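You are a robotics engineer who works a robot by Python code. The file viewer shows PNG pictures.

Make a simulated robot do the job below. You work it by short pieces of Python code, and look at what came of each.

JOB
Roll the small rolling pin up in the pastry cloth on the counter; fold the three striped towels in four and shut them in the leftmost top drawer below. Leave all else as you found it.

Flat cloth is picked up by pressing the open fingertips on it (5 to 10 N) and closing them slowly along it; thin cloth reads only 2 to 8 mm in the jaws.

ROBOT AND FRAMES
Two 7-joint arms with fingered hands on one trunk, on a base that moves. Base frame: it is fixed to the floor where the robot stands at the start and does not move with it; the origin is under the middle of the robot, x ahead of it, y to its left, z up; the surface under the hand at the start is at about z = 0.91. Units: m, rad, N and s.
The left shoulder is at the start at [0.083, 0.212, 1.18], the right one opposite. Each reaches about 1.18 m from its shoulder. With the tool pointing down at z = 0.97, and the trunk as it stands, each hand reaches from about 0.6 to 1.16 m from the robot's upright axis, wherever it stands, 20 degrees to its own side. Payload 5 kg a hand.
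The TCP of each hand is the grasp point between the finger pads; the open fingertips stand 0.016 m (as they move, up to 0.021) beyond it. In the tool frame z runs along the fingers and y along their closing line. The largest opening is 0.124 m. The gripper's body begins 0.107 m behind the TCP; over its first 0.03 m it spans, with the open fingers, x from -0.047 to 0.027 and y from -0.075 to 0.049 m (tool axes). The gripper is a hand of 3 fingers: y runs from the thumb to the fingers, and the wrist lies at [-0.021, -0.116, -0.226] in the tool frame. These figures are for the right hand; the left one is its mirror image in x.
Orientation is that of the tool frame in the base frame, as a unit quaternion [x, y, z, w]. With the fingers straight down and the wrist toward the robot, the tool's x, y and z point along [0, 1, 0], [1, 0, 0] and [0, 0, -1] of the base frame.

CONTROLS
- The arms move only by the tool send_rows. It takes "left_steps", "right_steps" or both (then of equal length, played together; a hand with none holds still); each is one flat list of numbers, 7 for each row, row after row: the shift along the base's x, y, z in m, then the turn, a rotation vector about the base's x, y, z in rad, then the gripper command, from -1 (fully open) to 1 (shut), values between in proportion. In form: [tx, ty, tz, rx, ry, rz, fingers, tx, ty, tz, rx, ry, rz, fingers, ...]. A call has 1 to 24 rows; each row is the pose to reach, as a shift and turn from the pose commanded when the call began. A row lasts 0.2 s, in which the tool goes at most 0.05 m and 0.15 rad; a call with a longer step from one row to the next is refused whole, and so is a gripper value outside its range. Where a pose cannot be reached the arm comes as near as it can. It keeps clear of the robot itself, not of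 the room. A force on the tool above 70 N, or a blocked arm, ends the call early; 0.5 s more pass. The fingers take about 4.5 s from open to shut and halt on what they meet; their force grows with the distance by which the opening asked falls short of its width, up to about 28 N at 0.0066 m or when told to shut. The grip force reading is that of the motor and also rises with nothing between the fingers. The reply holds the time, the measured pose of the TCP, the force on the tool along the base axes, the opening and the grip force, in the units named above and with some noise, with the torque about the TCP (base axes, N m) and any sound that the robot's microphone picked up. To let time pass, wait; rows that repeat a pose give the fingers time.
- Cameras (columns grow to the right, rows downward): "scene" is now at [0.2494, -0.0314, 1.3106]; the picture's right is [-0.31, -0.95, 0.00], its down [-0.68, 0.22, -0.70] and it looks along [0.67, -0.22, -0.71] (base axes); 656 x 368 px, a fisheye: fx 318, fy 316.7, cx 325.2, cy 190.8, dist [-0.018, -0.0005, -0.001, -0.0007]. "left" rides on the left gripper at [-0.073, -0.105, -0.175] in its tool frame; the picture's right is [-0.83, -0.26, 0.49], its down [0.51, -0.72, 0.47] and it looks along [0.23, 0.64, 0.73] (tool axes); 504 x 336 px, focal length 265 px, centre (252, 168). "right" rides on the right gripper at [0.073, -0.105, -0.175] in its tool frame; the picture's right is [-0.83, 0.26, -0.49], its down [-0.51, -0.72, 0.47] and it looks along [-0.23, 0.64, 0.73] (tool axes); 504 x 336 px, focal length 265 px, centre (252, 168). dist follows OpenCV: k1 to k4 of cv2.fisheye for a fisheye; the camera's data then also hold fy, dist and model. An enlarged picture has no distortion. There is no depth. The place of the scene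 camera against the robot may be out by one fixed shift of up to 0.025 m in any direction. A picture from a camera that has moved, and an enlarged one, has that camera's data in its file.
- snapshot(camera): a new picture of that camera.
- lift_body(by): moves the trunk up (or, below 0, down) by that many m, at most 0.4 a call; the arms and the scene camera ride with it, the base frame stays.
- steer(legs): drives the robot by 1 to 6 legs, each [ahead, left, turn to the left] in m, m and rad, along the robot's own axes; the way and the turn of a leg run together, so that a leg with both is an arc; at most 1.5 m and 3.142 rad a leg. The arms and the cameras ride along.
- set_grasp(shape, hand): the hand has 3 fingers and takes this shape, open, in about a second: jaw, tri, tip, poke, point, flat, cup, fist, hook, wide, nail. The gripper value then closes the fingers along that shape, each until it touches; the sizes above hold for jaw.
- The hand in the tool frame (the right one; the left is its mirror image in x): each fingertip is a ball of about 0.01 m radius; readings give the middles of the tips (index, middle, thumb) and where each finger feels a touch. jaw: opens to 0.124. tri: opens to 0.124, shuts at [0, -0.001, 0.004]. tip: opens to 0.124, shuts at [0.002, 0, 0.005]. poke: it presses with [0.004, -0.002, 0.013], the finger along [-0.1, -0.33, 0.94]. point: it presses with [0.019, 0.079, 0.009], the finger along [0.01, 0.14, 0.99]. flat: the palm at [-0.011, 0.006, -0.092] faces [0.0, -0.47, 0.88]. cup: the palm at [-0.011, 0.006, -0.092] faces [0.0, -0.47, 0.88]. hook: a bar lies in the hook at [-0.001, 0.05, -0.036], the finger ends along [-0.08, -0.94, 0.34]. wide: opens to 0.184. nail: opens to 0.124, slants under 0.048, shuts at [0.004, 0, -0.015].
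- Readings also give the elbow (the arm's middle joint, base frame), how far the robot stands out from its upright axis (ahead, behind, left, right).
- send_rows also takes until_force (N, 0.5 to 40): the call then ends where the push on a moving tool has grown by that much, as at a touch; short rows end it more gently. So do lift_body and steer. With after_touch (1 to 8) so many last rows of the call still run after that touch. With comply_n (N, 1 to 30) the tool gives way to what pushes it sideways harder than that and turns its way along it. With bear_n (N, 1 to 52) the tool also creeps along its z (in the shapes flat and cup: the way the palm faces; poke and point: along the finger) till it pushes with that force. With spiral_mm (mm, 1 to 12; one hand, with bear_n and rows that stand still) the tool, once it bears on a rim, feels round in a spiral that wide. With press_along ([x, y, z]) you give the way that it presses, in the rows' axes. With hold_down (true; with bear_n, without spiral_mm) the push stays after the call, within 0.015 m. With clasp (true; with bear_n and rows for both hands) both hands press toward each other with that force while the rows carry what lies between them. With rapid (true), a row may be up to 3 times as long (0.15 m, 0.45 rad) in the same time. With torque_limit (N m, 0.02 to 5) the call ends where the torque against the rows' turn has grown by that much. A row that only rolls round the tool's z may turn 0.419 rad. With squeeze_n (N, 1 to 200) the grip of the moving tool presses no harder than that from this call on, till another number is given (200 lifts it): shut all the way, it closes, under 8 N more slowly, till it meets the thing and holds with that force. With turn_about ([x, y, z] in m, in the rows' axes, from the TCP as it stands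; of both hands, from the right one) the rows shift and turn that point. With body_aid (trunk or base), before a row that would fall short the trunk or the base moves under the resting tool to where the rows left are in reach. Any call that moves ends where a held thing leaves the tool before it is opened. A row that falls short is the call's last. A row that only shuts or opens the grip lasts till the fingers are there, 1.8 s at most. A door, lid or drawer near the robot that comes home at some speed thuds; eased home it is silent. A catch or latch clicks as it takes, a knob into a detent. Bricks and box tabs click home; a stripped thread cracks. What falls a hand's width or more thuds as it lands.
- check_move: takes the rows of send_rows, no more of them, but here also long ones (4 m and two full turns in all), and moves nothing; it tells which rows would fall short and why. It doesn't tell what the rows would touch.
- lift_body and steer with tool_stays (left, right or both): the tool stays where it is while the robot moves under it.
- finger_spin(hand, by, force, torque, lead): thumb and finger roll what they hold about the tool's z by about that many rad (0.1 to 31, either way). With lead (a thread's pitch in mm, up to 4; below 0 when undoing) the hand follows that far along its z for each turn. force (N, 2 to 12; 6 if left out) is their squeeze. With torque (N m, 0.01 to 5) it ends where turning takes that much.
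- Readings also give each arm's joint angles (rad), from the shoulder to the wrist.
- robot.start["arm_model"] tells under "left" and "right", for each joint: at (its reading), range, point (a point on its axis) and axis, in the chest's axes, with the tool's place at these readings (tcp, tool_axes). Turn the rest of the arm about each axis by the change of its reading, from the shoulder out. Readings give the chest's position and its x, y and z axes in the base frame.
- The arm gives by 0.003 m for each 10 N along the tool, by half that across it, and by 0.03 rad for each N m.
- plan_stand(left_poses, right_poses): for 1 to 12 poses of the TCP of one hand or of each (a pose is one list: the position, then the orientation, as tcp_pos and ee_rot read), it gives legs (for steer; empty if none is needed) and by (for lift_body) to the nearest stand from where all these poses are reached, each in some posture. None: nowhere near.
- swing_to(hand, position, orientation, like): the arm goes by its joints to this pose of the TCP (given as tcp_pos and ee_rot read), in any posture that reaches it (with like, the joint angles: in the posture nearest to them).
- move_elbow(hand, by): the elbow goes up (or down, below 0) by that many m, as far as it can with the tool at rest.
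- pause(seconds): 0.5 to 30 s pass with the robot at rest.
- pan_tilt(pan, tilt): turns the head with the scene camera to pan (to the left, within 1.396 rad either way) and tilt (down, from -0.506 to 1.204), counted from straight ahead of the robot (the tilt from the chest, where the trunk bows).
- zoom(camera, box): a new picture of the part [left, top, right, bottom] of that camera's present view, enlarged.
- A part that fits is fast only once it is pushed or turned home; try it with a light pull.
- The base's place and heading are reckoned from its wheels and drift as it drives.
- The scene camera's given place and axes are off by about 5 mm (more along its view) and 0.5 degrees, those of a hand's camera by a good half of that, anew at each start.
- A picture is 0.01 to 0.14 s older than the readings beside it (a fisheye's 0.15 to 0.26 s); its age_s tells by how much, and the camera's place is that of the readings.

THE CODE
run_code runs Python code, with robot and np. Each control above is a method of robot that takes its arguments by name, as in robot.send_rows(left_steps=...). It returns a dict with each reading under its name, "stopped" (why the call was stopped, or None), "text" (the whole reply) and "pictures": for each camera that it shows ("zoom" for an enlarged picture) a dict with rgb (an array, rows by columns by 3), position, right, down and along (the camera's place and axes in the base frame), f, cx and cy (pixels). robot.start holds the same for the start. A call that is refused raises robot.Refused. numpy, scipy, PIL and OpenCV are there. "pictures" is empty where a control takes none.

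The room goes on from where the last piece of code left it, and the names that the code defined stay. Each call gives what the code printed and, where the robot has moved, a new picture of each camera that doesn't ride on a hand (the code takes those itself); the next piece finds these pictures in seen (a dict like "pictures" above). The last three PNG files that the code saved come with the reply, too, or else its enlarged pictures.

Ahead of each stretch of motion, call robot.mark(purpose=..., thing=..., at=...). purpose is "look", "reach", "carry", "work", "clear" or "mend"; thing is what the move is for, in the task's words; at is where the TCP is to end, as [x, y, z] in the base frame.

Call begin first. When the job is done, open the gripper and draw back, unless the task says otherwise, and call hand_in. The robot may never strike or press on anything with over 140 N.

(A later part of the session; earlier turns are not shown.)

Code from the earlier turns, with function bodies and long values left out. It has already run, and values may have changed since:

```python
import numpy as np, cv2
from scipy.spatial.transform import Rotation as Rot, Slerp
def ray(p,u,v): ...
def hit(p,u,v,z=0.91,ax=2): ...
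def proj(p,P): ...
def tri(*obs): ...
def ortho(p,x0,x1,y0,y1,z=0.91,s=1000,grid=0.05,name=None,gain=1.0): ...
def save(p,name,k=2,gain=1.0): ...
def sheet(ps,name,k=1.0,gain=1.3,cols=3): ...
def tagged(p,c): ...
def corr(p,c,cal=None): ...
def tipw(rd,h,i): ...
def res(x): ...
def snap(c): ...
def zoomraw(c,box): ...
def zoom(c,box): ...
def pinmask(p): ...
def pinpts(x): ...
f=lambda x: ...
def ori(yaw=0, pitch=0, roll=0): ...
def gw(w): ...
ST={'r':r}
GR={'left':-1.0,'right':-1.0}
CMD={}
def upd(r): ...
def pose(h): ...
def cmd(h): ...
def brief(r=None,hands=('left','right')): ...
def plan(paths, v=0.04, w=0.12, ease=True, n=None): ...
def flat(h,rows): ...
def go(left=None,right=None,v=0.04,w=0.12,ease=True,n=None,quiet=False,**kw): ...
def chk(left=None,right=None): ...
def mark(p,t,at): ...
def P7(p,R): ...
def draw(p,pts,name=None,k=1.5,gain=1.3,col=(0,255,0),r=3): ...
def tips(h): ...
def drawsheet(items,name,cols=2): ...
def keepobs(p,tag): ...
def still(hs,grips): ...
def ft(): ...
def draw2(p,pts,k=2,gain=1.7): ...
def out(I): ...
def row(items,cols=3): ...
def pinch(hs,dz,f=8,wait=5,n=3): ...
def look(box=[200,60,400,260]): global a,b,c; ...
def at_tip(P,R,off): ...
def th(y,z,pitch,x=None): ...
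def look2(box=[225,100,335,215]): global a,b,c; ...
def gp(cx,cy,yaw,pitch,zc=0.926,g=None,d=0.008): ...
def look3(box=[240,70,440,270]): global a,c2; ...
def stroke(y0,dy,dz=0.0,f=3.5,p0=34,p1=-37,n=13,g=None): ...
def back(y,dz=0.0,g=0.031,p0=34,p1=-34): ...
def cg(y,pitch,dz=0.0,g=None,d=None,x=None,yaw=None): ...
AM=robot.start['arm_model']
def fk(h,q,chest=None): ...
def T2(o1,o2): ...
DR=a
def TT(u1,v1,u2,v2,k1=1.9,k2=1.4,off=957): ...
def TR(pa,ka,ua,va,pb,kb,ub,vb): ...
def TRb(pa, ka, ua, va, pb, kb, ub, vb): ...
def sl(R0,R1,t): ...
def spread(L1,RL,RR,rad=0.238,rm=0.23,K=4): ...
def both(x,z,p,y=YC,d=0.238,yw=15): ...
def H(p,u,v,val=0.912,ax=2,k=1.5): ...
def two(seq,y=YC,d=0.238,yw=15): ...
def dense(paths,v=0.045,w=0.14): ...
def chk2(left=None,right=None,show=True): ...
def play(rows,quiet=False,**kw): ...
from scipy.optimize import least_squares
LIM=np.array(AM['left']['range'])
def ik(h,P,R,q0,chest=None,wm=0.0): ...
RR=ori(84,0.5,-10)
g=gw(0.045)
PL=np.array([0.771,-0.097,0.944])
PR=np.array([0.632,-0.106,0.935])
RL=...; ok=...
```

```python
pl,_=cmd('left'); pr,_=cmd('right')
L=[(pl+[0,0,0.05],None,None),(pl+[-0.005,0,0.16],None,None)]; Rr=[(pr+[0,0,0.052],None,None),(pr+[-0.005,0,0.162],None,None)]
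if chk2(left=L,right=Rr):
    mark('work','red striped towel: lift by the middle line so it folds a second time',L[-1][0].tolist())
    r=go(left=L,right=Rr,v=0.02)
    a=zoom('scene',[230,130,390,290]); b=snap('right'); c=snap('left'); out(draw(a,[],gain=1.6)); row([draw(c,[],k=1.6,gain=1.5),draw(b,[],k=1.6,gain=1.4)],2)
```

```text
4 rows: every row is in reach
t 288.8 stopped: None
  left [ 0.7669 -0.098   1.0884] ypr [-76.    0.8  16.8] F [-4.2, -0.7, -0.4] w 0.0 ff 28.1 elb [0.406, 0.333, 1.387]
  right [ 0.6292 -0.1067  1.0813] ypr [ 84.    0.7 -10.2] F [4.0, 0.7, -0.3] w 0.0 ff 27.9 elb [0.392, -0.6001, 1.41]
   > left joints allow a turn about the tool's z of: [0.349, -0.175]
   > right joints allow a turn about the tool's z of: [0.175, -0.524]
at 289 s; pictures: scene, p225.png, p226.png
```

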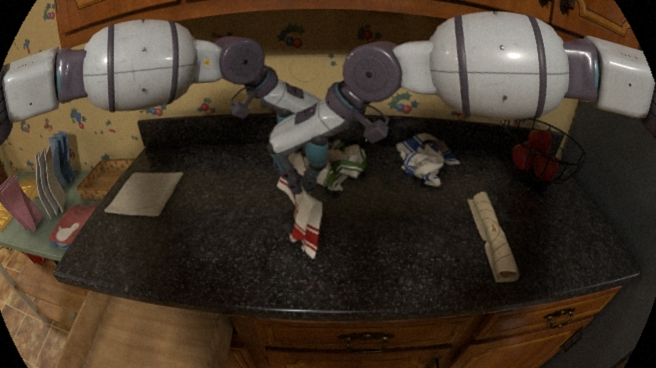

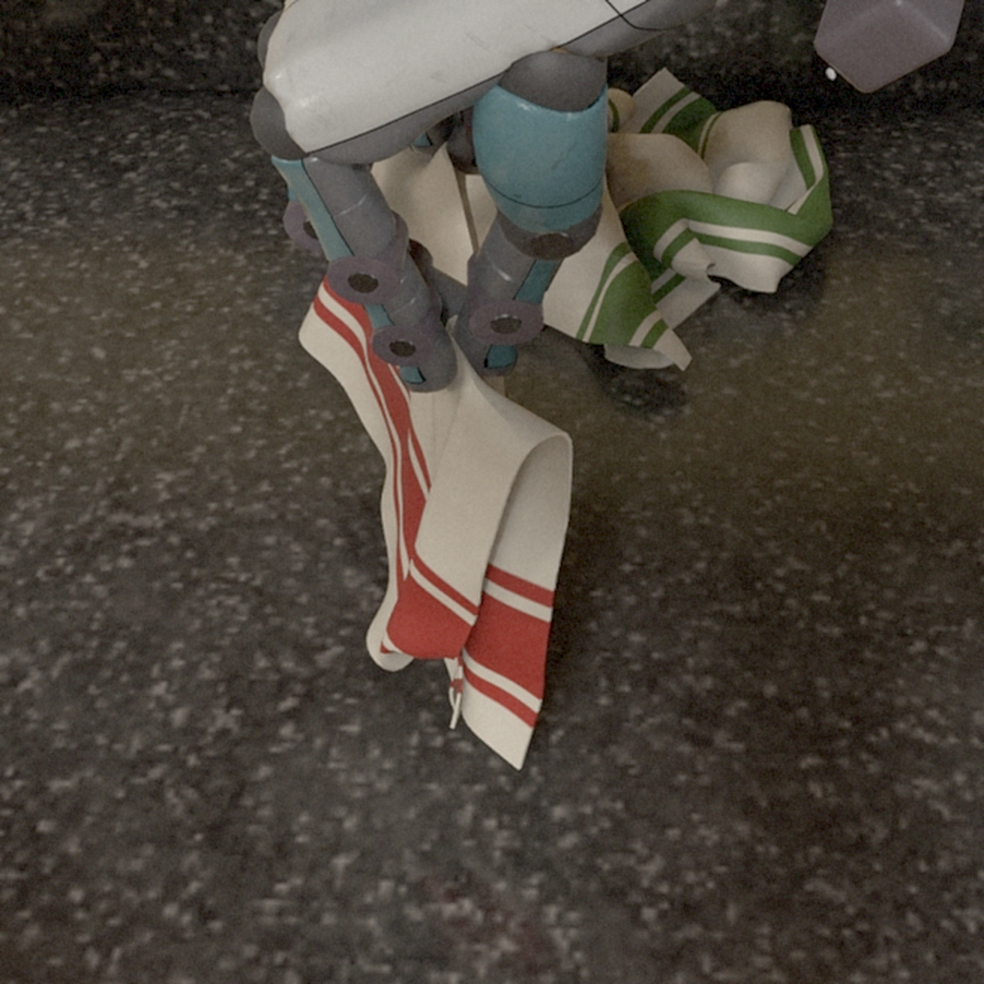

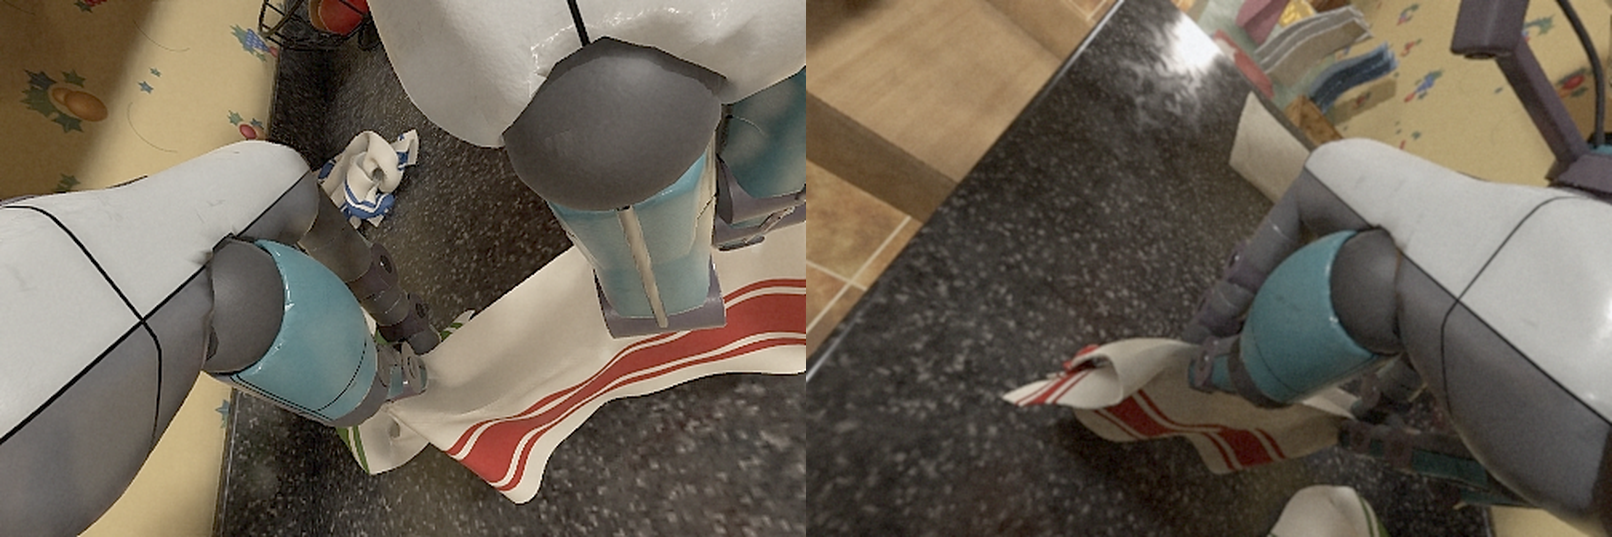

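```python
print(np.round(DR['position'],3))
def HD(u,v,z): return H(DR,u,v,z,k=1.3)
for z in (0.855,0.84,0.825,0.81):
    print(z,'wall tops L',HD(478,175,z),HD(238,441,z),'R',HD(812,258,z),HD(678,595,z))
for z in (0.74,0.72,0.70,0.68):
    print(z,'floor L',HD(540,193,z),HD(372,408,z),'R',HD(785,255,z),HD(650,570,z))
print('front top',HD(190,435,0.855),HD(710,622,0.855),HD(176,455,0.855))
a=zoom('scene',[40,240,260,368]); out(draw(a,[],gain=1.7)); print(a['rgb'].shape)
out(draw(DR,[],k=2,gain=1.8))
```

```text
[ 0.155 -0.11   1.406]
0.855 wall tops L [0.5016 0.4446 0.855 ] [0.2027 0.4566 0.855 ] R [0.4879 0.0593 0.855 ] [0.1868 0.0598 0.855 ]
0.84 wall tops L [0.511  0.4597 0.84  ] [0.204 0.472 0.84 ] R [0.4969 0.0639 0.84  ] [0.1877 0.0644 0.84  ]
0.825 wall tops L [0.5204 0.4747 0.825 ] [0.2053 0.4874 0.825 ] R [0.506  0.0685 0.825 ] [0.1885 0.069  0.825 ]
0.81 wall tops L [0.5299 0.4898 0.81  ] [0.2066 0.5028 0.81  ] R [0.5151 0.0731 0.81  ] [0.1894 0.0737 0.81  ]
0.74 floor L [0.5668 0.4651 0.74  ] [0.2729 0.4713 0.74  ] R [0.5535 0.1275 0.74  ] [0.2055 0.1279 0.74  ]
0.72 floor L [0.5791 0.4824 0.72  ] [0.2764 0.4887 0.72  ] R [0.5654 0.1346 0.72  ] [0.207  0.1351 0.72  ]
0.7 floor L [0.5915 0.4996 0.7   ] [0.28   0.5062 0.7   ] R [0.5774 0.1417 0.7   ] [0.2085 0.1422 0.7   ]
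0.68 floor L [0.6038 0.5169 0.68  ] [0.2835 0.5236 0.68  ] R [0.5894 0.1489 0.68  ] [0.21   0.1494 0.68  ]
front top [0.1974 0.4985 0.855 ] [0.1768 0.0305 0.855 ] [0.1815 0.4952 0.855 ]
(656, 656, 3)
at 291 s; pictures: p227.png, p228.png
```

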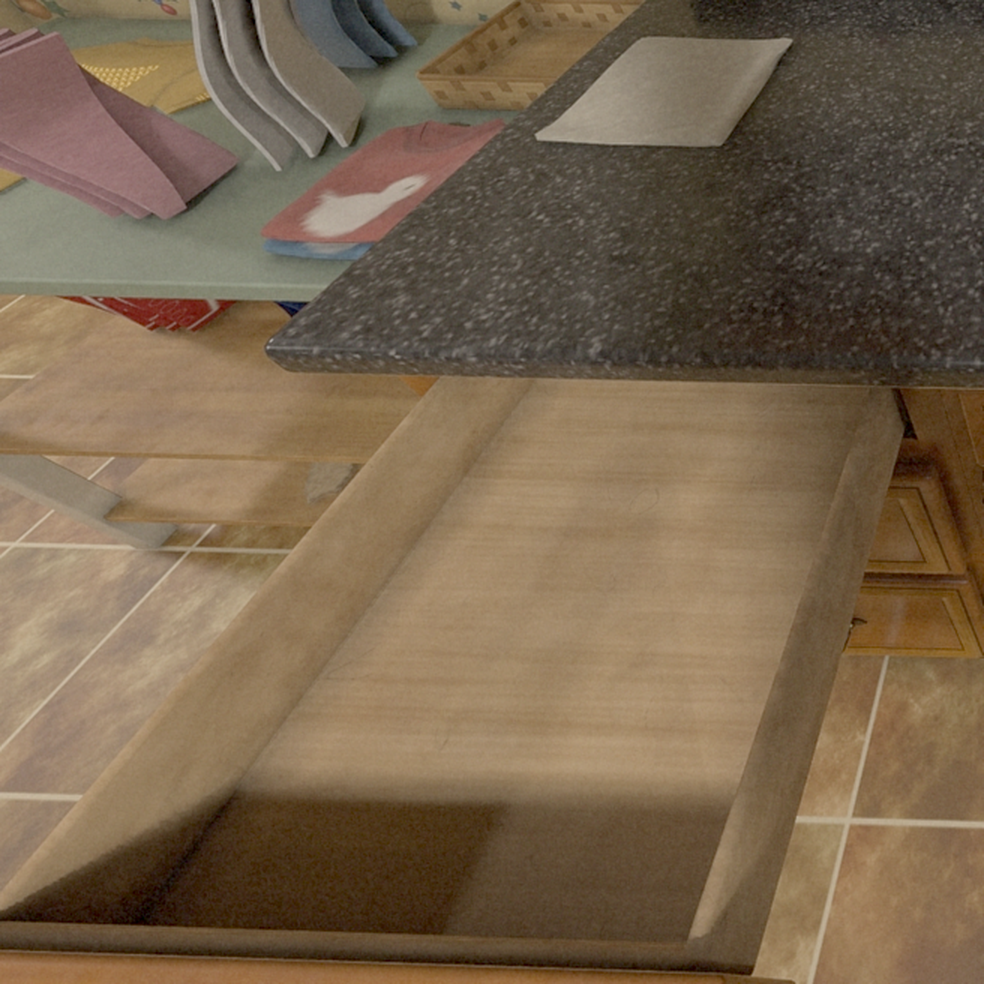

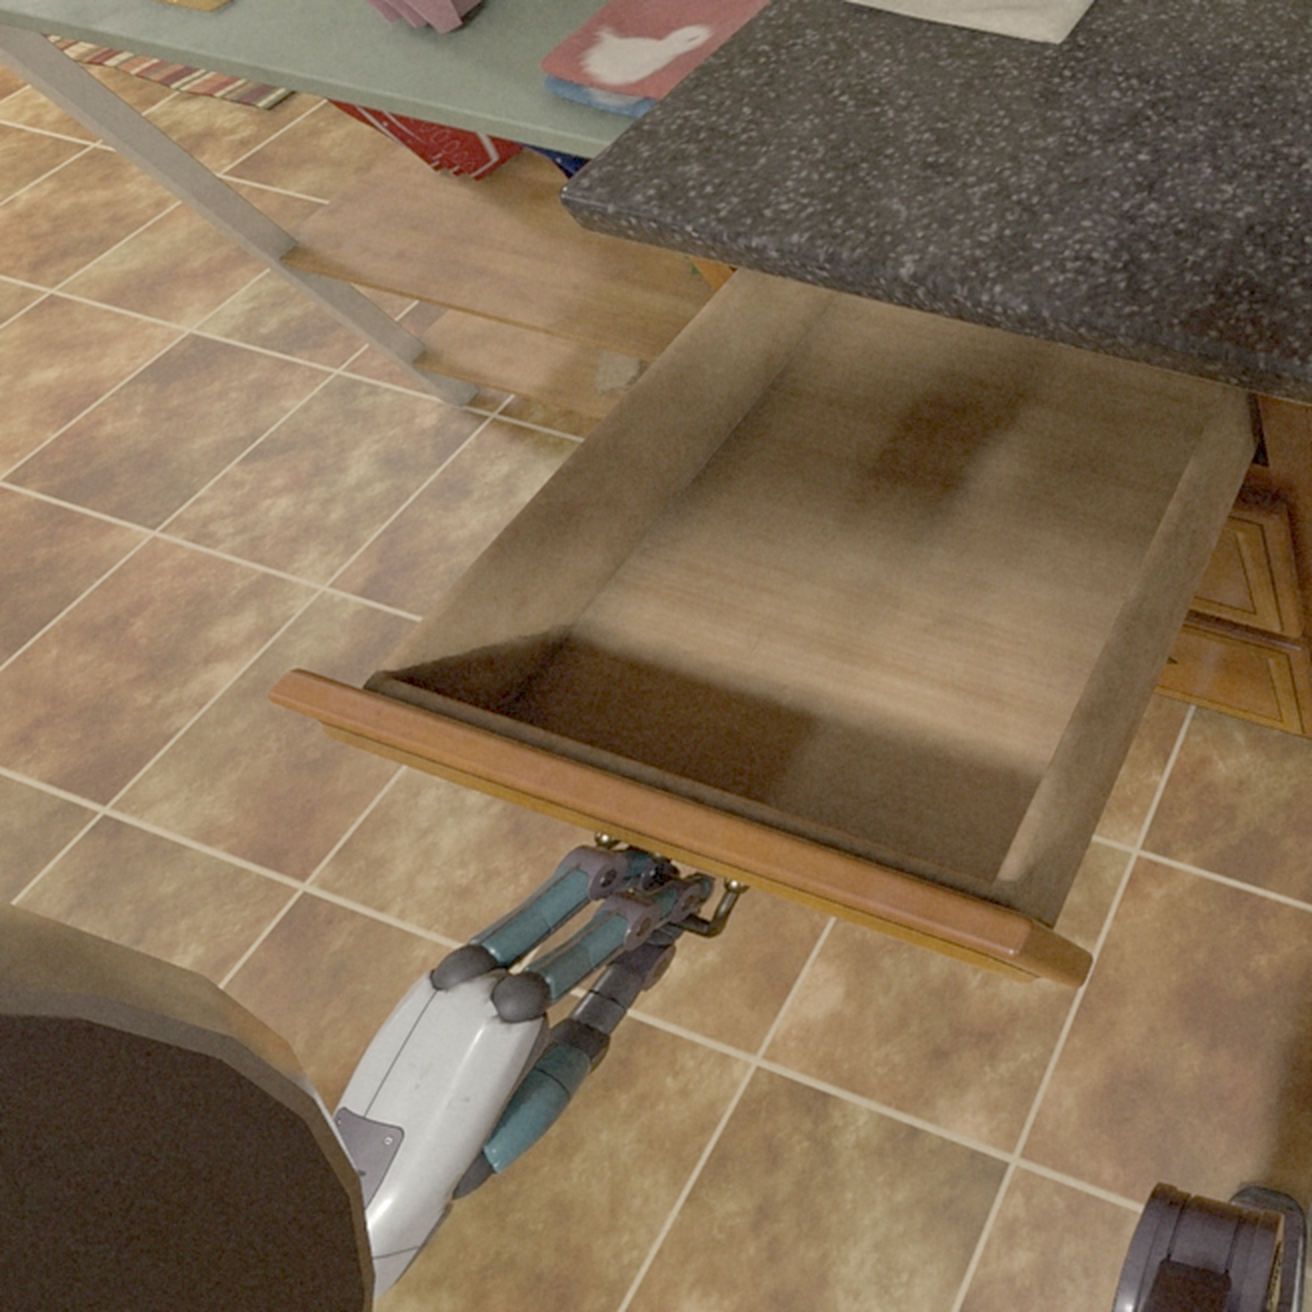

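```python
bx,by,bh=ST['r']['robot x, y, heading']; print(bx,by,bh)
RL=cmd('left')[1]; RR=cmd('right')[1]
def pair(xn,y,z,d=0.135,RL_=None,RR_=None,dy=0.008): return ((xn+d,y+dy,z+0.007),RL_ or RL,None),((xn,y,z),RR_ or RR,None)
def pairs(seq,**k):
    s=[pair(*q,**k) for q in seq]; return dict(left=[q[0] for q in s],right=[q[1] for q in s])
for ahead in (0.52,0.56,0.60,0.64):
  for (y0,y1) in ((-0.04,0.10),(0.10,-0.04)):
    xn=bx+ahead; print(ahead,y0,y1,end=' ')
    chk2(**pairs([(xn,by+y0,1.06),(xn,by+y0,0.88),(xn,by+y1,0.755)]))
```

```text
-0.0524 -0.1266 0.002
0.52 -0.04 0.1 17 rows: left hand would fall short: row 4, 5, 6, 7, 8, 9, 10, 11, 12, 13, 14, 15, 16, 17 (row 4: joint 2, 7 at its end (1 is at the shoulder); short by 0.031 m and 0.017 rad; another posture of the arm reache | right hand would fall short: row 16, 17 (row 16: joint 1, 2 at its end (1 is at the shoulder); short by 0.04 m and 0.0 rad; another posture of the arm reaches the last pose; with body_aid the robot lo
0.52 0.1 -0.04 17 rows: left hand would fall short: row 13, 14, 15, 16, 17 (row 13: joint 1, 7 at its end (1 is at the shoulder); short by 0.029 m and 0.017 rad; another posture of the arm reaches the last pose; with body_ai | right hand would fall short: row 10, 11, 12, 13, 14 (row 10: joint 1, 2 at its end (1 is at the shoulder); short by 0.03 m and 0.0 rad; another posture of the arm reaches the last pose; with body_aid 
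0.56 -0.04 0.1 15 rows: left hand would fall short: row 3, 4, 5, 6, 7, 8, 9, 10, 11, 12, 13, 14, 15 (row 3: joint 2, 7 at its end (1 is at the shoulder); short by 0.008 m and 0.017 rad; another posture of the arm reaches the | right hand would fall short: row 14, 15 (row 14: joint 1, 2 at its end (1 is at the shoulder); short by 0.041 m and 0.0 rad; another posture of the arm reaches the last pose; with body_aid the robot l
0.56 0.1 -0.04 16 rows: left hand would fall short: row 13, 14, 15, 16 (row 13: joint 1, 7 at its end (1 is at the shoulder); short by 0.023 m and 0.017 rad; another posture of the arm reaches the last pose; with body_aid th | right hand would fall short: row 9, 10, 11, 12, 13, 14 (row 9: joint 1, 2 at its end (1 is at the shoulder); short by 0.04 m and 0.0 rad; another posture of the arm reaches the last pose; with body_ai
0.6 -0.04 0.1 14 rows: left hand would fall short: row 7, 8, 9, 10, 11, 12 (row 7: joint 1, 7 at its end (1 is at the shoulder); short by 0.011 m and 0.017 rad; another posture of the arm reaches the last pose; with body_ai | right hand would fall short: row 12, 13, 14 (row 12: joint 1, 2 at its end (1 is at the shoulder); short by 0.007 m and 0.0 rad; another posture of the arm reaches the last pose; with body_aid the rob
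0.6 0.1 -0.04 14 rows: left hand would fall short: row 13, 14 (row 13: joint 1, 7 at its end (1 is at the shoulder); short by 0.043 m and 0.017 rad; another posture of the arm reaches the last pose; with body_aid the robot  | right hand would fall short: row 6, 7, 8, 9, 10, 11, 12 (row 6: joint 1, 2 at its end (1 is at the shoulder); short by 0.011 m and 0.0 rad; another posture of the arm reaches the last pose; with body_
0.64 -0.04 0.1 12 rows: left hand would fall short: row 6, 7, 8, 9, 10 (row 6: joint 1, 2 at its end (1 is at the shoulder); short by 0.022 m and 0.0 rad; another posture of the arm reaches the last pose; with body_aid the r | right hand would fall short: row 10, 11, 12 (row 10: joint 1, 2 at its end (1 is at the shoulder); short by 0.01 m and 0.0 rad; another posture of the arm reaches the last pose; with body_aid the robo
0.64 0.1 -0.04 13 rows: left hand would fall short: row 12, 13 (row 12: joint 1, 2 at its end (1 is at the shoulder); short by 0.043 m and 0.0 rad; another posture of the arm reaches the last pose; with body_aid the robot lo | right hand would fall short: row 3, 4, 5, 6, 7, 8, 9, 10, 11, 12 (row 3: joint 1, 2 at its end (1 is at the shoulder); short by 0.018 m and 0.0 rad; another posture of the arm reaches the last pose; w
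at 291 s; pictures: scene
```

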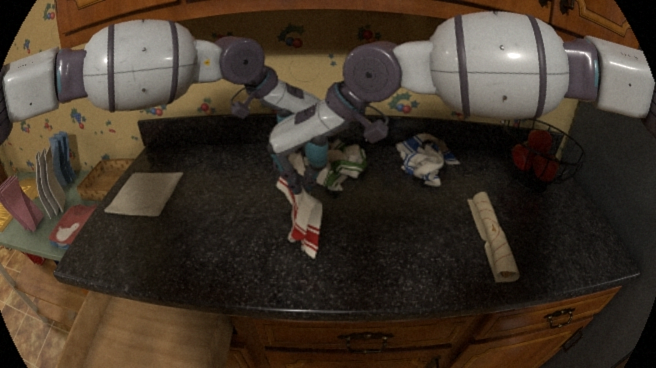

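```python
def chk3(left,right):
    paths={'left':left,'right':right}
    rows=plan(paths,0.045,0.14,False); N=len(rows['left']); idx=np.unique(np.round(np.linspace(0,N-1,min(N,24))).astype(int))
    r=robot.check_move(**{h+'_steps':flat(h,[rr[i] for i in idx]) for h,rr in rows.items()})
    import re
    m=re.findall(r'(left|right) hand would fall short: row ([\d, ]+)\(row \d+: ([^;]*);',r['text'])
    print(len(idx),'OK' if 'every row' in r['text'] else m); return 'every row' in r['text']
for pt in (15,25):
  for ahead in (0.56,0.62,0.68):
    for (y0,y1) in ((-0.06,0.08),(0.08,-0.06)):
        xn=bx+ahead; print(pt,ahead,y0,y1,end=' ')
        chk3(**pairs([(xn,by+y0,1.06),(xn,by+y0,0.88),(xn,by+y1,0.76)],RL_=ori(-80,pt,12),RR_=ori(84,pt,-8)))
```

```text
15 0.56 -0.06 0.08 16 [('right', '15, 16 ', 'joint 1, 2 at its end (1 is at the shoulder)')]
15 0.56 0.08 -0.06 15 [('left', '14, 15 ', 'joint 1, 2 at its end (1 is at the shoulder)')]
15 0.62 -0.06 0.08 14 [('left', '9, 10, 11 ', 'joint 1, 2 at its end (1 is at the shoulder)'), ('right', '13, 14 ', 'joint 1, 2, 5 at its end (1 is at the shoulder)')]
15 0.62 0.08 -0.06 13 [('left', '12, 13 ', 'joint 1, 2 at its end (1 is at the shoulder)')]
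15 0.68 -0.06 0.08 12 [('left', '5, 6, 7, 8, 9, 10, 11, 12 ', 'joint 1, 2 at its end (1 is at the shoulder)'), ('right', '11, 12 ', 'joint 1, 2, 5 at its end (1 is at the shoulder)')]
15 0.68 0.08 -0.06 12 [('left', '10, 11, 12 ', 'joint 1, 2 at its end (1 is at the shoulder)'), ('right', '7, 8, 9, 10, 11, 12 ', 'joint 1, 2 at its end (1 is at the shoulder)')]
25 0.56 -0.06 0.08 16 [('left', '10 ', 'joint 1 at its end (1 is at the shoulder)'), ('right', '11, 12, 13, 14, 15, 16 ', 'joint 1, 5 at its end (1 is at the shoulder)')]
25 0.56 0.08 -0.06 15 [('left', '14, 15 ', 'joint 1, 2 at its end (1 is at the shoulder)')]
25 0.62 -0.06 0.08 13 [('left', '10 ', 'joint 1, 2 at its end (1 is at the shoulder)'), ('right', '9, 10, 11, 12, 13 ', 'joint 1, 5 at its end (1 is at the shoulder)')]
25 0.62 0.08 -0.06 13 [('left', '12, 13 ', 'joint 1, 2 at its end (1 is at the shoulder)'), ('right', '8, 9, 10, 11, 12, 13 ', 'joint 1, 5 at its end (1 is at the shoulder)')]
25 0.68 -0.06 0.08 13 [('left', '8, 9, 10, 11, 12, 13 ', 'joint 1, 2 at its end (1 is at the shoulder)'), ('right', '8, 9, 10, 11, 12, 13 ', 'joint 1, 5 at its end (1 is at the shoulder)')]
25 0.68 0.08 -0.06 13 [('left', '11, 12, 13 ', 'joint 1, 2 at its end (1 is at the shoulder)'), ('right', '8, 9, 10, 11, 12, 13 ', 'joint 1, 2, 5 at its end (1 is at the shoulder)')]
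at 291 s; pictures: scene
```

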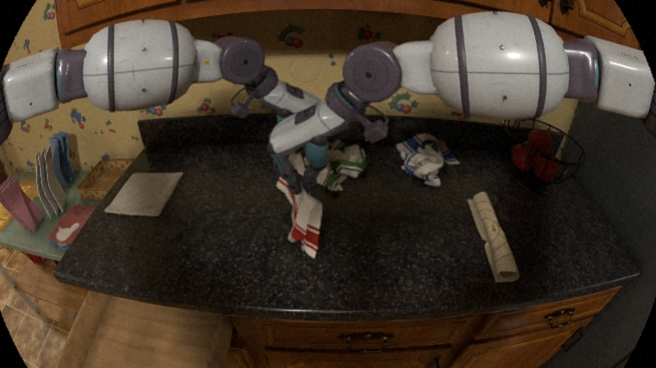

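```python
s=robot.start
print(s.get('chest position'),s.get('chest axes'),s.get('trunk travel left (down, up)'))
cp1=np.array(ST['r']['chest position'])-[bx,by,0]; ca1=np.array(ST['r']['chest axes']); print(cp1,ca1)
cp0=np.array(s['chest position']); ca0=np.array(s['chest axes'])
pit0=np.arcsin(-ca0[0,2]); pit1=np.arcsin(-ca1[0,2]); print(np.degrees([pit0,pit1]))
print(ST['r']['left_joint angles'],ST['r']['right_joint angles'])
print(np.round(AM['left']['point'],3),np.round(AM['left']['axis'],2),AM['left']['at'])
```

```text
[0.0655, 0.0, 1.1905] [[0.8549, 0.0, -0.5189], [0.0, 1.0, 0.0], [0.5189, 0.0, 0.8549]] [-0.374, 0.189]
[ 0.0442 -0.0025  1.2882] [[ 0.9179 -0.0019 -0.3967]
 [ 0.0021  1.      0.    ]
 [ 0.3967 -0.0009  0.9179]]
[31.2585 23.372 ]
[-0.867, 2.52, 1.203, 1.613, -1.293, 0.661, 2.623] [-0.801, 2.503, 1.166, 1.883, 1.883, -0.639, -0.421]
[[0.02  0.128 0.   ]
 [0.02  0.212 0.   ]
 [0.126 0.303 0.033]
 [0.382 0.494 0.138]
 [0.428 0.409 0.247]
 [0.464 0.19  0.45 ]
 [0.516 0.19  0.43 ]] [[ 0.   -1.    0.  ]
 [-0.3   0.    0.95]
 [-0.74 -0.64 -0.23]
 [ 0.61 -0.48 -0.63]
 [-0.12  0.73 -0.68]
 [-0.27 -0.68 -0.68]
 [-0.93  0.    0.37]] [1.8764, 0.68888, -0.89972, 1.78844, 0.94457, -1.70396, 0.8238]
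at 291 s; pictures: none, as the robot has not moved
```

```python
def chest_at(dz):
    t=dz/0.097; x=0.0655-0.0213*t; z=1.1905+dz; p=np.radians(31.26-7.9*t*(1+0.05*(t-1)))
    return np.array([x,0,z]),Rot.from_euler('y',p).as_matrix()
def ikm(h,P,R,q0,chest):
    # stay in this posture family, maximise the margin to the limits
    q=np.array(q0,float)
    def f(q):
        pts,Rm=fk(h,q,chest); e=np.r_[(pts[-1]-P),0.3*(Rot.from_matrix(Rm)*R.inv()).as_rotvec()]
        m=np.minimum(q-LIM[:,0],LIM[:,1]-q)
        return np.r_[e,0.004*np.maximum(0,0.35-m),0.0003*(q-q0)]
    s=least_squares(f,np.clip(q,LIM[:,0]+1e-3,LIM[:,1]-1e-3),bounds=(LIM[:,0],LIM[:,1]),max_nfev=60)
    m=np.minimum(s.x-LIM[:,0],LIM[:,1]-s.x); return s.x,np.linalg.norm(s.fun[:6]),m.min(),int(m.argmin())+1,fk(h,s.x,chest)[0][3]
qL=np.array(ST['r']['left_joint angles']); qR=np.array(ST['r']['right_joint angles'])
def ev(c,phi,RL,RR,dz,d=0.135):
    u=np.array([np.cos(np.radians(phi)),np.sin(np.radians(phi)),0]); ch=chest_at(dz); o=[]
    for h,P,R,q in (('left',np.array(c)+u*d/2,RL,qL),('right',np.array(c)-u*d/2,RR,qR)):
        _,e,m,j,el=ikm(h,P,R,q,ch); o.append('%s e%.3f m%.2f j%d elz%.2f'%(h[0],e,m,j,el[2]))
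    return ' '.join(o)
print('now',ev((0.75,0.025,0.93),0,ori(-76,1,17),ori(84,1,-10),0.097))
for dz in (0.0,-0.1):
  for ah in (0.62,0.70):
    for y,z in ((-0.07,0.88),(0.07,0.76),(-0.07,0.76)):
        print('square',dz,ah,y,z,ev((ah,y,z),0,ori(-80,12,12),ori(84,12,-8),dz))
for dz in (0.097,0.0,-0.1):
  for ah in (0.58,0.66):
    for dx,y,z in ((0.05,-0.05,0.88),(-0.05,0.05,0.76),(0.05,-0.05,0.76)):
        print('turn',dz,ah,y,z,ev((ah+dx,y,z),45,ori(-35,5,15),ori(115,5,-15),dz))
```

```text
now l e0.000 m0.00 j2 elz1.31 r e0.000 m0.01 j2 elz1.34
square 0.0 0.62 -0.07 0.88 l e0.003 m0.00 j1 elz1.13 r e0.000 m0.24 j4 elz1.22
square 0.0 0.62 0.07 0.76 l e0.000 m0.22 j2 elz1.20 r e0.000 m0.06 j2 elz1.17
square 0.0 0.62 -0.07 0.76 l e0.010 m0.00 j1 elz1.12 r e0.000 m0.31 j1 elz1.21
square 0.0 0.7 -0.07 0.88 l e0.000 m0.00 j2 elz1.22 r e0.000 m0.35 j1 elz1.23
square 0.0 0.7 0.07 0.76 l e0.000 m0.14 j2 elz1.19 r e0.000 m0.02 j2 elz1.18
square 0.0 0.7 -0.07 0.76 l e0.006 m0.00 j2 elz1.12 r e0.000 m0.26 j2 elz1.21
square -0.1 0.62 -0.07 0.88 l e0.005 m0.00 j2 elz1.27 r e0.000 m0.16 j4 elz1.13
square -0.1 0.62 0.07 0.76 l e0.000 m0.34 j7 elz1.11 r e0.000 m0.17 j2 elz1.08
square -0.1 0.62 -0.07 0.76 l e0.006 m0.00 j1 elz0.98 r e0.000 m0.21 j4 elz1.09
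square -0.1 0.7 -0.07 0.88 l e0.000 m0.07 j2 elz1.11 r e0.000 m0.37 j4 elz1.13
square -0.1 0.7 0.07 0.76 l e0.000 m0.27 j2 elz1.09 r e0.000 m0.13 j2 elz1.08
square -0.1 0.7 -0.07 0.76 l e0.000 m0.04 j2 elz1.07 r e0.000 m0.35 j1 elz1.09
turn 0.097 0.58 -0.05 0.88 l e0.000 m0.00 j2 elz1.27 r e0.000 m0.23 j2 elz1.34
turn 0.097 0.58 0.05 0.76 l e0.000 m0.04 j2 elz1.27 r e0.000 m0.02 j2 elz1.27
turn 0.097 0.58 -0.05 0.76 l e0.051 m0.00 j1 elz1.26 r e0.000 m0.02 j1 elz1.27
turn 0.097 0.66 -0.05 0.88 l e0.148 m0.00 j2 elz1.34 r e0.000 m0.16 j1 elz1.32
turn 0.097 0.66 0.05 0.76 l e0.000 m0.02 j2 elz1.28 r e0.000 m0.00 j2 elz1.27
turn 0.097 0.66 -0.05 0.76 l e0.067 m0.00 j1 elz1.26 r e0.000 m0.00 j1 elz1.26
turn 0.0 0.58 -0.05 0.88 l e0.000 m0.05 j2 elz1.22 r e0.000 m0.35 j1 elz1.23
turn 0.0 0.58 0.05 0.76 l e0.000 m0.17 j4 elz1.20 r e0.000 m0.16 j2 elz1.20
turn 0.0 0.58 -0.05 0.76 l e0.000 m0.00 j2 elz1.16 r e0.000 m0.28 j2 elz1.21
turn 0.0 0.66 -0.05 0.88 l e0.146 m0.00 j2 elz1.35 r e0.000 m0.29 j2 elz1.23
turn 0.0 0.66 0.05 0.76 l e0.000 m0.17 j2 elz1.21 r e0.000 m0.13 j2 elz1.20
turn 0.0 0.66 -0.05 0.76 l e0.000 m0.00 j2 elz1.12 r e0.000 m0.20 j2 elz1.20
turn -0.1 0.58 -0.05 0.88 l e0.150 m0.00 j2 elz1.37 r e0.000 m0.37 j4 elz1.11
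turn -0.1 0.58 0.05 0.76 l e0.000 m0.02 j4 elz1.12 r e0.000 m0.16 j4 elz1.09
turn -0.1 0.58 -0.05 0.76 l e0.000 m0.07 j2 elz1.08 r e0.000 m0.35 j1 elz1.09
turn -0.1 0.66 -0.05 0.88 l e0.140 m0.00 j2 elz1.33 r e0.000 m0.35 j1 elz1.10
turn -0.1 0.66 0.05 0.76 l e0.000 m0.21 j4 elz1.11 r e0.000 m0.25 j2 elz1.09
turn -0.1 0.66 -0.05 0.76 l e0.151 m0.00 j2 elz1.25 r e0.000 m0.34 j2 elz1.09
at 291 s; pictures: none, as the robot has not moved
```

```python
mark('carry','red striped towel: to the open drawer',[0.29,0.13,1.07])
r=upd(robot.steer(legs=[[-0.29,0.267,0.0]])); CMD.clear(); brief(r); print(r['robot x, y, heading'])
a=snap('scene'); out(draw(a,[],k=2,gain=1.4))
```

```text
t 293.7 stopped: None
  left [0.4738 0.176  1.0875] ypr [-75.6   0.8  16.7] F [-4.2, -0.8, -0.2] w 0.0 ff 27.9 elb [0.1089, 0.6049, 1.3872]
  right [0.3356 0.1667 1.0806] ypr [ 84.2   0.7 -10.1] F [4.0, 0.8, -0.4] w 0.0 ff 28.3 elb [0.1009, -0.3281, 1.4101]
[-0.3449, 0.1397, 0.005]
at 294 s; pictures: scene, p229.png
```

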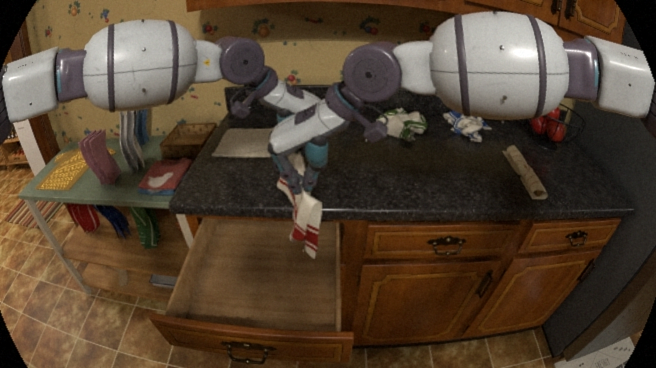

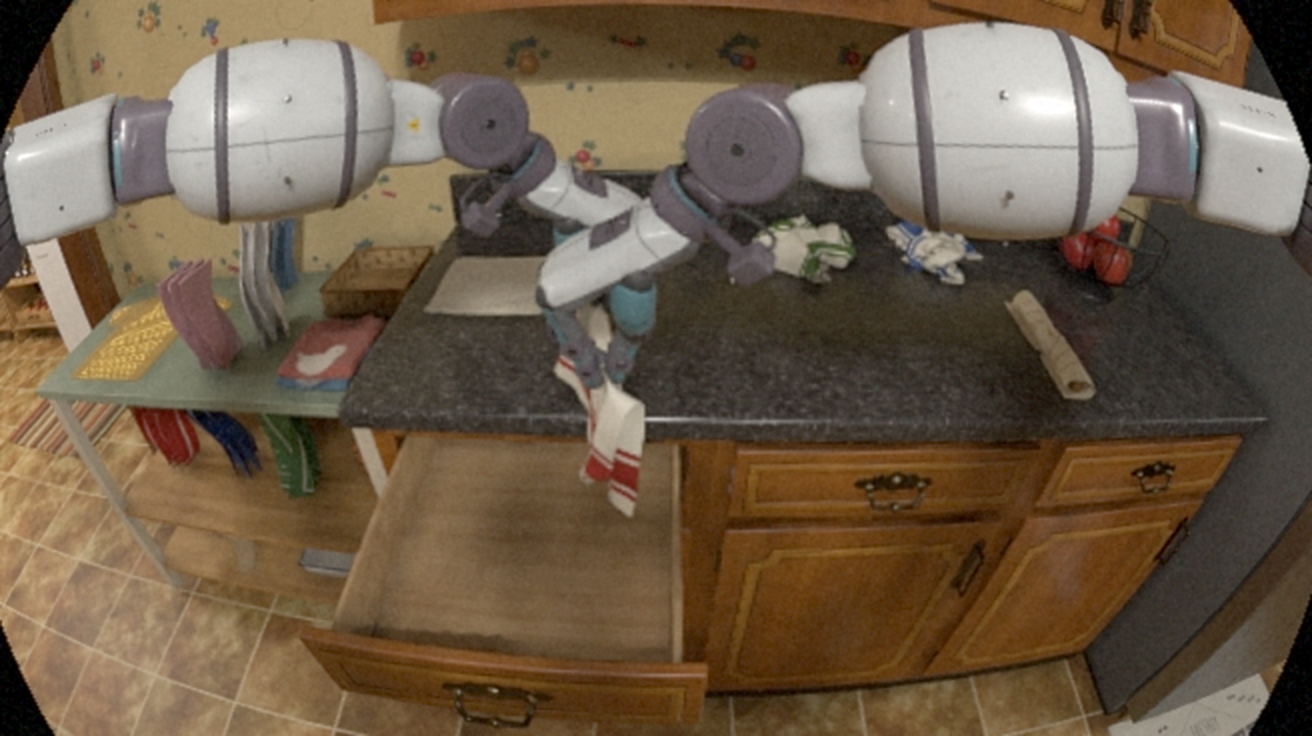

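```python
D2=zoom('scene',[150,170,370,368]); out(draw(D2,[],k=2,gain=1.7)); print(D2['rgb'].shape, np.round(D2['position'],3))
b=snap('right'); c=snap('left'); row([draw(c,[],k=1.6,gain=1.5),draw(b,[],k=1.6,gain=1.4)],2)
```

```text
(656, 656, 3) [-0.121  0.138  1.432]
at 295 s; pictures: p230.png, p231.png
```

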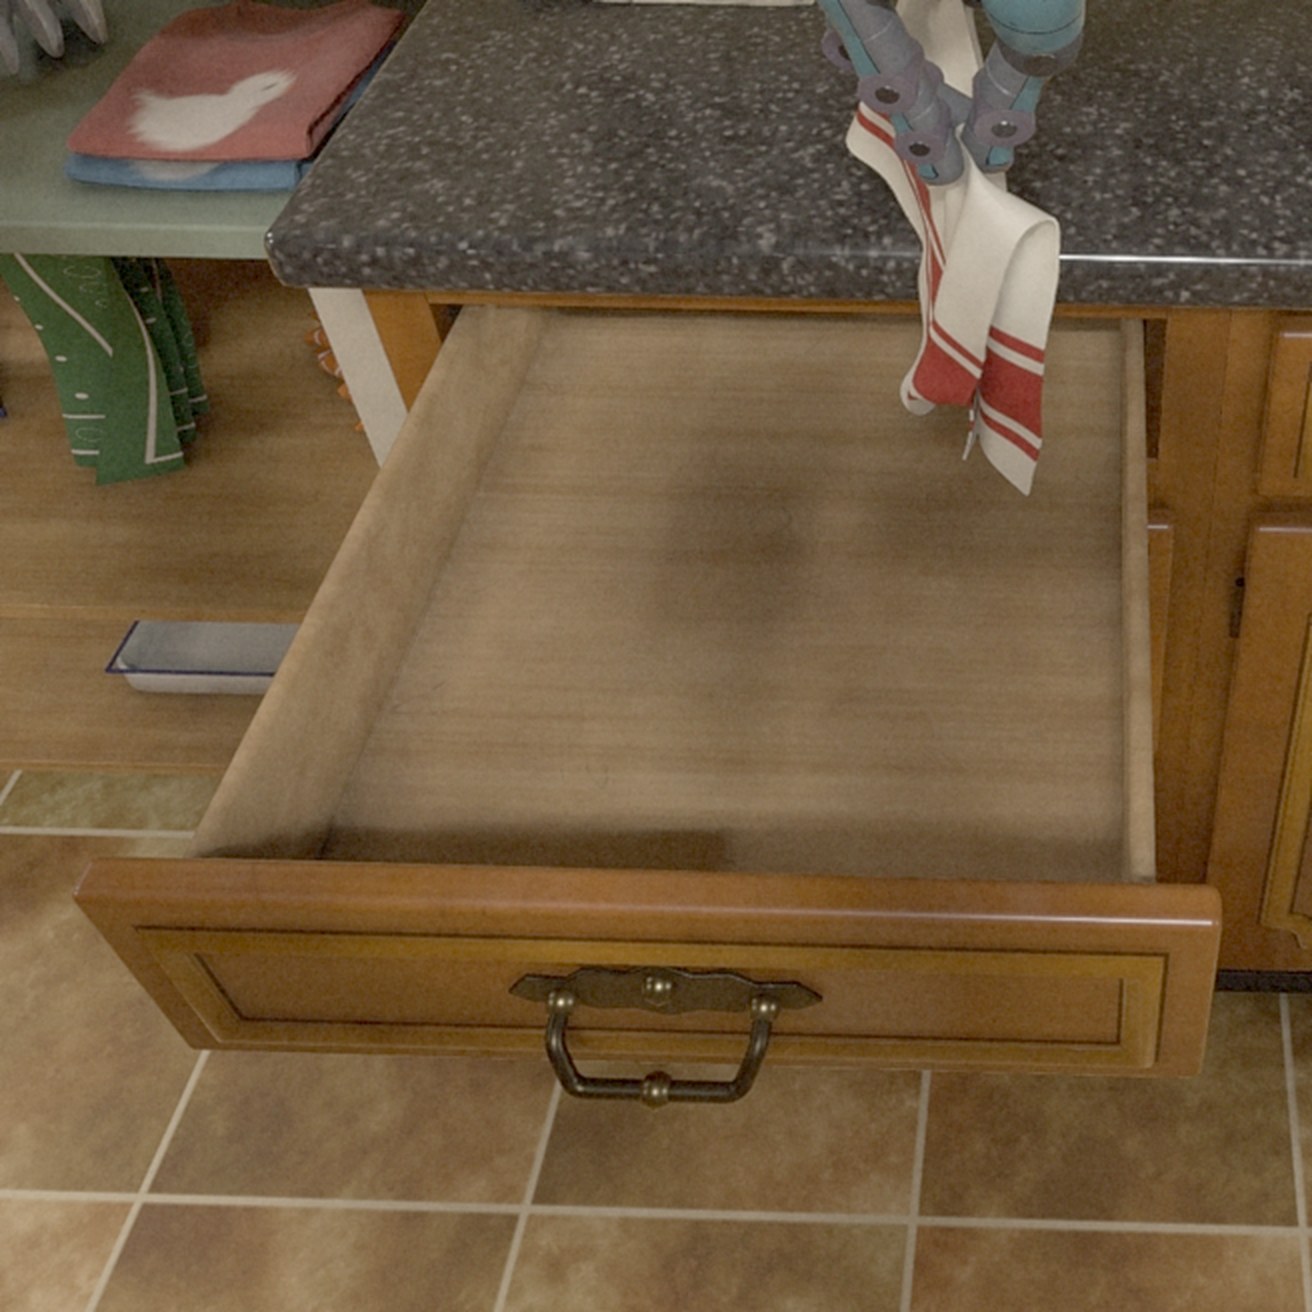

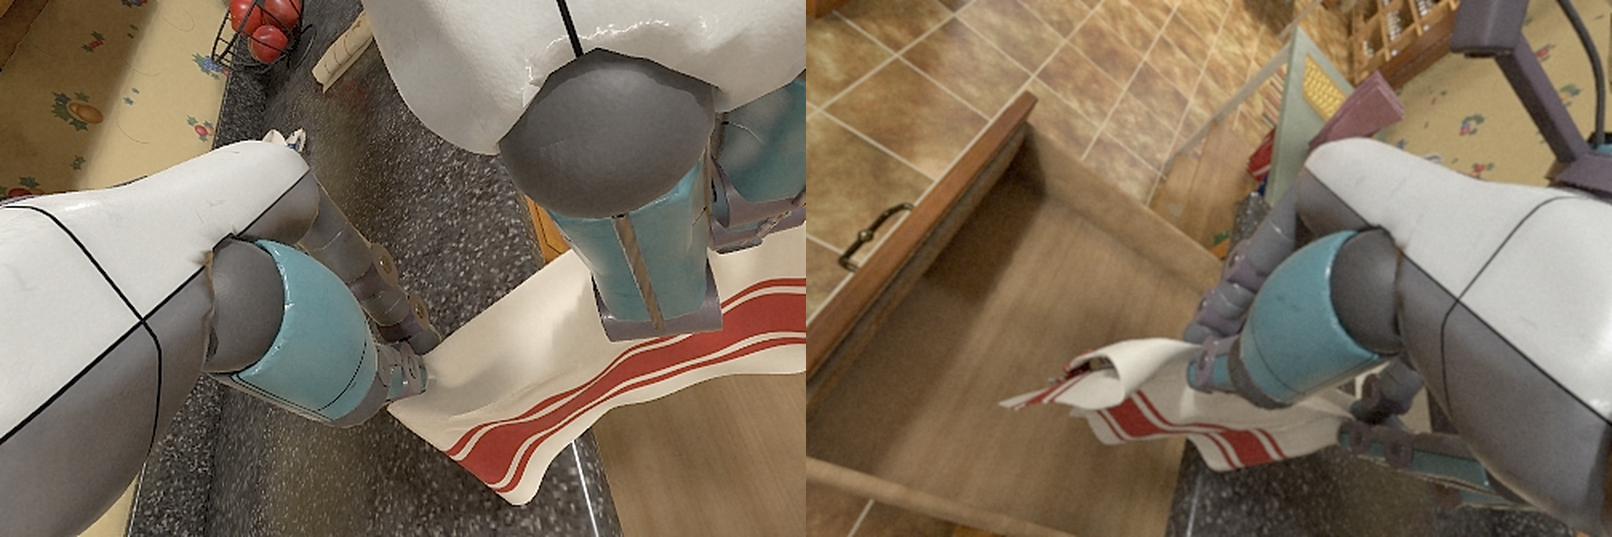

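```python
print('handle knob',TR(D2,2,655,1088,b,1.6,866-806,236))
print('front top L outer',TR(D2,2,76,893,b,1.6,1028-806,91),TR(D2,2,76,893,DR,2,268,695))
print('front top L inner',TR(D2,2,95,857,b,1.6,1038-806,98),TR(D2,2,95,857,DR,2,296,668))
print('counter corner',TR(D2,2,267,235,DR,2,562,192))
print('towel corner',TR(D2,2,1028,493,b,1.6,1000-806,405))
for z in (0.835,0.825,0.815):
    print(z,'R wall in',H(D2,1124,400,z,k=2),H(D2,1128,860,z,k=2),'L wall out',H(D2,462,310,z,k=2),H(D2,193,840,z,k=2), 'b: Lfront',H(b,1030-806,124,z,k=1.6),'b:Rwall',H(b,0,462,z,k=1.6),H(b,220,521,z,k=1.6))
for z in (0.745,0.735,0.725,0.715):
    print(z,'floor L',H(D2,545,320,z,k=2),H(D2,322,850,z,k=2),'b corner',H(b,1008-806,178,z,k=1.6),H(b,1190-806,280,z,k=1.6))
print('counter edge',H(D2,600,243,0.905,k=2),H(D2,1200,260,0.905,k=2),H(c,575,440,0.905,k=1.6))
```

```text
handle knob (array([0.1299, 0.2929, 0.76  ]), array([0.0054, 0.0054]))
front top L outer (array([0.1684, 0.5143, 0.8399]), array([0.0063, 0.0063])) (array([0.1841, 0.5349, 0.8208]), array([0.0017, 0.0017]))
front top L inner (array([0.1816, 0.5126, 0.842 ]), array([0.0065, 0.0065])) (array([0.2005, 0.5365, 0.8178]), array([0.0015, 0.0015]))
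counter corner (array([0.5125, 0.5702, 0.8901]), array([0.0002, 0.0002]))
towel corner (array([0.2781, 0.1442, 0.9522]), array([0.0032, 0.0032]))
0.835 R wall in [0.4419 0.0985 0.835 ] [0.1876 0.106  0.835 ] L wall out [0.5115 0.4762 0.835 ] [0.1972 0.4878 0.835 ] b: Lfront [0.1885 0.4672 0.835 ] b:Rwall [0.2039 0.0944 0.835 ] [0.3586 0.0945 0.835 ]
0.825 R wall in [0.4513 0.0978 0.825 ] [0.1928 0.1054 0.825 ] L wall out [0.5221 0.4819 0.825 ] [0.2025 0.4936 0.825 ] b: Lfront [0.1877 0.477  0.825 ] b:Rwall [0.2035 0.095  0.825 ] [0.362 0.095 0.825]
0.815 R wall in [0.4607 0.0971 0.815 ] [0.198  0.1049 0.815 ] L wall out [0.5327 0.4875 0.815 ] [0.2079 0.4995 0.815 ] b: Lfront [0.1869 0.4868 0.815 ] b:Rwall [0.203  0.0956 0.815 ] [0.3654 0.0956 0.815 ]
0.745 floor L [0.5975 0.4702 0.745 ] [0.2402 0.4784 0.745 ] b corner [0.1987 0.4515 0.745 ] [0.5008 0.4712 0.745 ]
0.735 floor L [0.608 0.475 0.735] [0.2454 0.4833 0.735 ] b corner [0.1982 0.4591 0.735 ] [0.5064 0.4792 0.735 ]
0.725 floor L [0.6185 0.4798 0.725 ] [0.2507 0.4883 0.725 ] b corner [0.1978 0.4668 0.725 ] [0.5121 0.4873 0.725 ]
0.715 floor L [0.6289 0.4847 0.715 ] [0.2559 0.4933 0.715 ] b corner [0.1973 0.4745 0.715 ] [0.5177 0.4954 0.715 ]
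counter edge [0.4895 0.3793 0.905 ] [0.4768 0.0591 0.905 ] [0.4796 0.2018 0.905 ]
at 295 s; pictures: none, as the robot has not moved
```

```python
RL=ori(-78,8,14); RR=ori(84,0,-8)
kw=pairs([(0.281,0.142,1.06)],d=0.135,RL_=RL,RR_=RR,dy=0.004)
if chk3(**kw):
    mark('carry','red striped towel: down into the drawer',[0.28,0.275,0.76])
    r=go(**kw,v=0.025)
    r=upd(robot.lift_body(by=-0.17)); CMD.clear(); brief(r); print(r['chest position'],r['chest axes'])
    a=zoom('scene',[220,100,420,300]); b=snap('right'); c=snap('left'); out(draw(a,[],gain=1.6)); row([draw(c,[],k=1.6,gain=1.5),draw(b,[],k=1.6,gain=1.4)],2)
```

```text
2 OK
t 296.7 stopped: None
  left [0.4152 0.1464 1.0704] ypr [-78.    8.1  14.2] F [17.3, 22.1, -1.1] w 0.0 ff 13.0 elb [0.095, 0.6319, 1.3681]
  right [0.279  0.1424 1.0612] ypr [84.1  0.1 -8.4] F [1.5, 0.2, -0.3] w 0.0 ff 13.0 elb [0.0781, -0.3571, 1.413]
   > left joints allow a turn about the tool's z of: [0.698, -0.175]
   > right joints allow a turn about the tool's z of: [0.175, -0.873]
t 299.5 stopped: None
  left [0.4141 0.1469 0.8993] ypr [-77.9   8.   13.9] F [-0.1, 0.0, -0.6] w 0.0 ff 12.6 elb [0.1121, 0.595, 1.3071]
  right [0.2794 0.1432 0.8922] ypr [84.3  0.1 -8.2] F [-0.2, 0.0, 0.0] w 0.0 ff 12.6 elb [0.098, -0.3469, 1.2901]
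[-0.2685, 0.1409, 1.1222] [[0.82, 0.0031, -0.5724], [-0.0038, 1.0, 0.0], [0.5724, 0.0022, 0.82]]
at 300 s; pictures: scene, p232.png, p233.png
```

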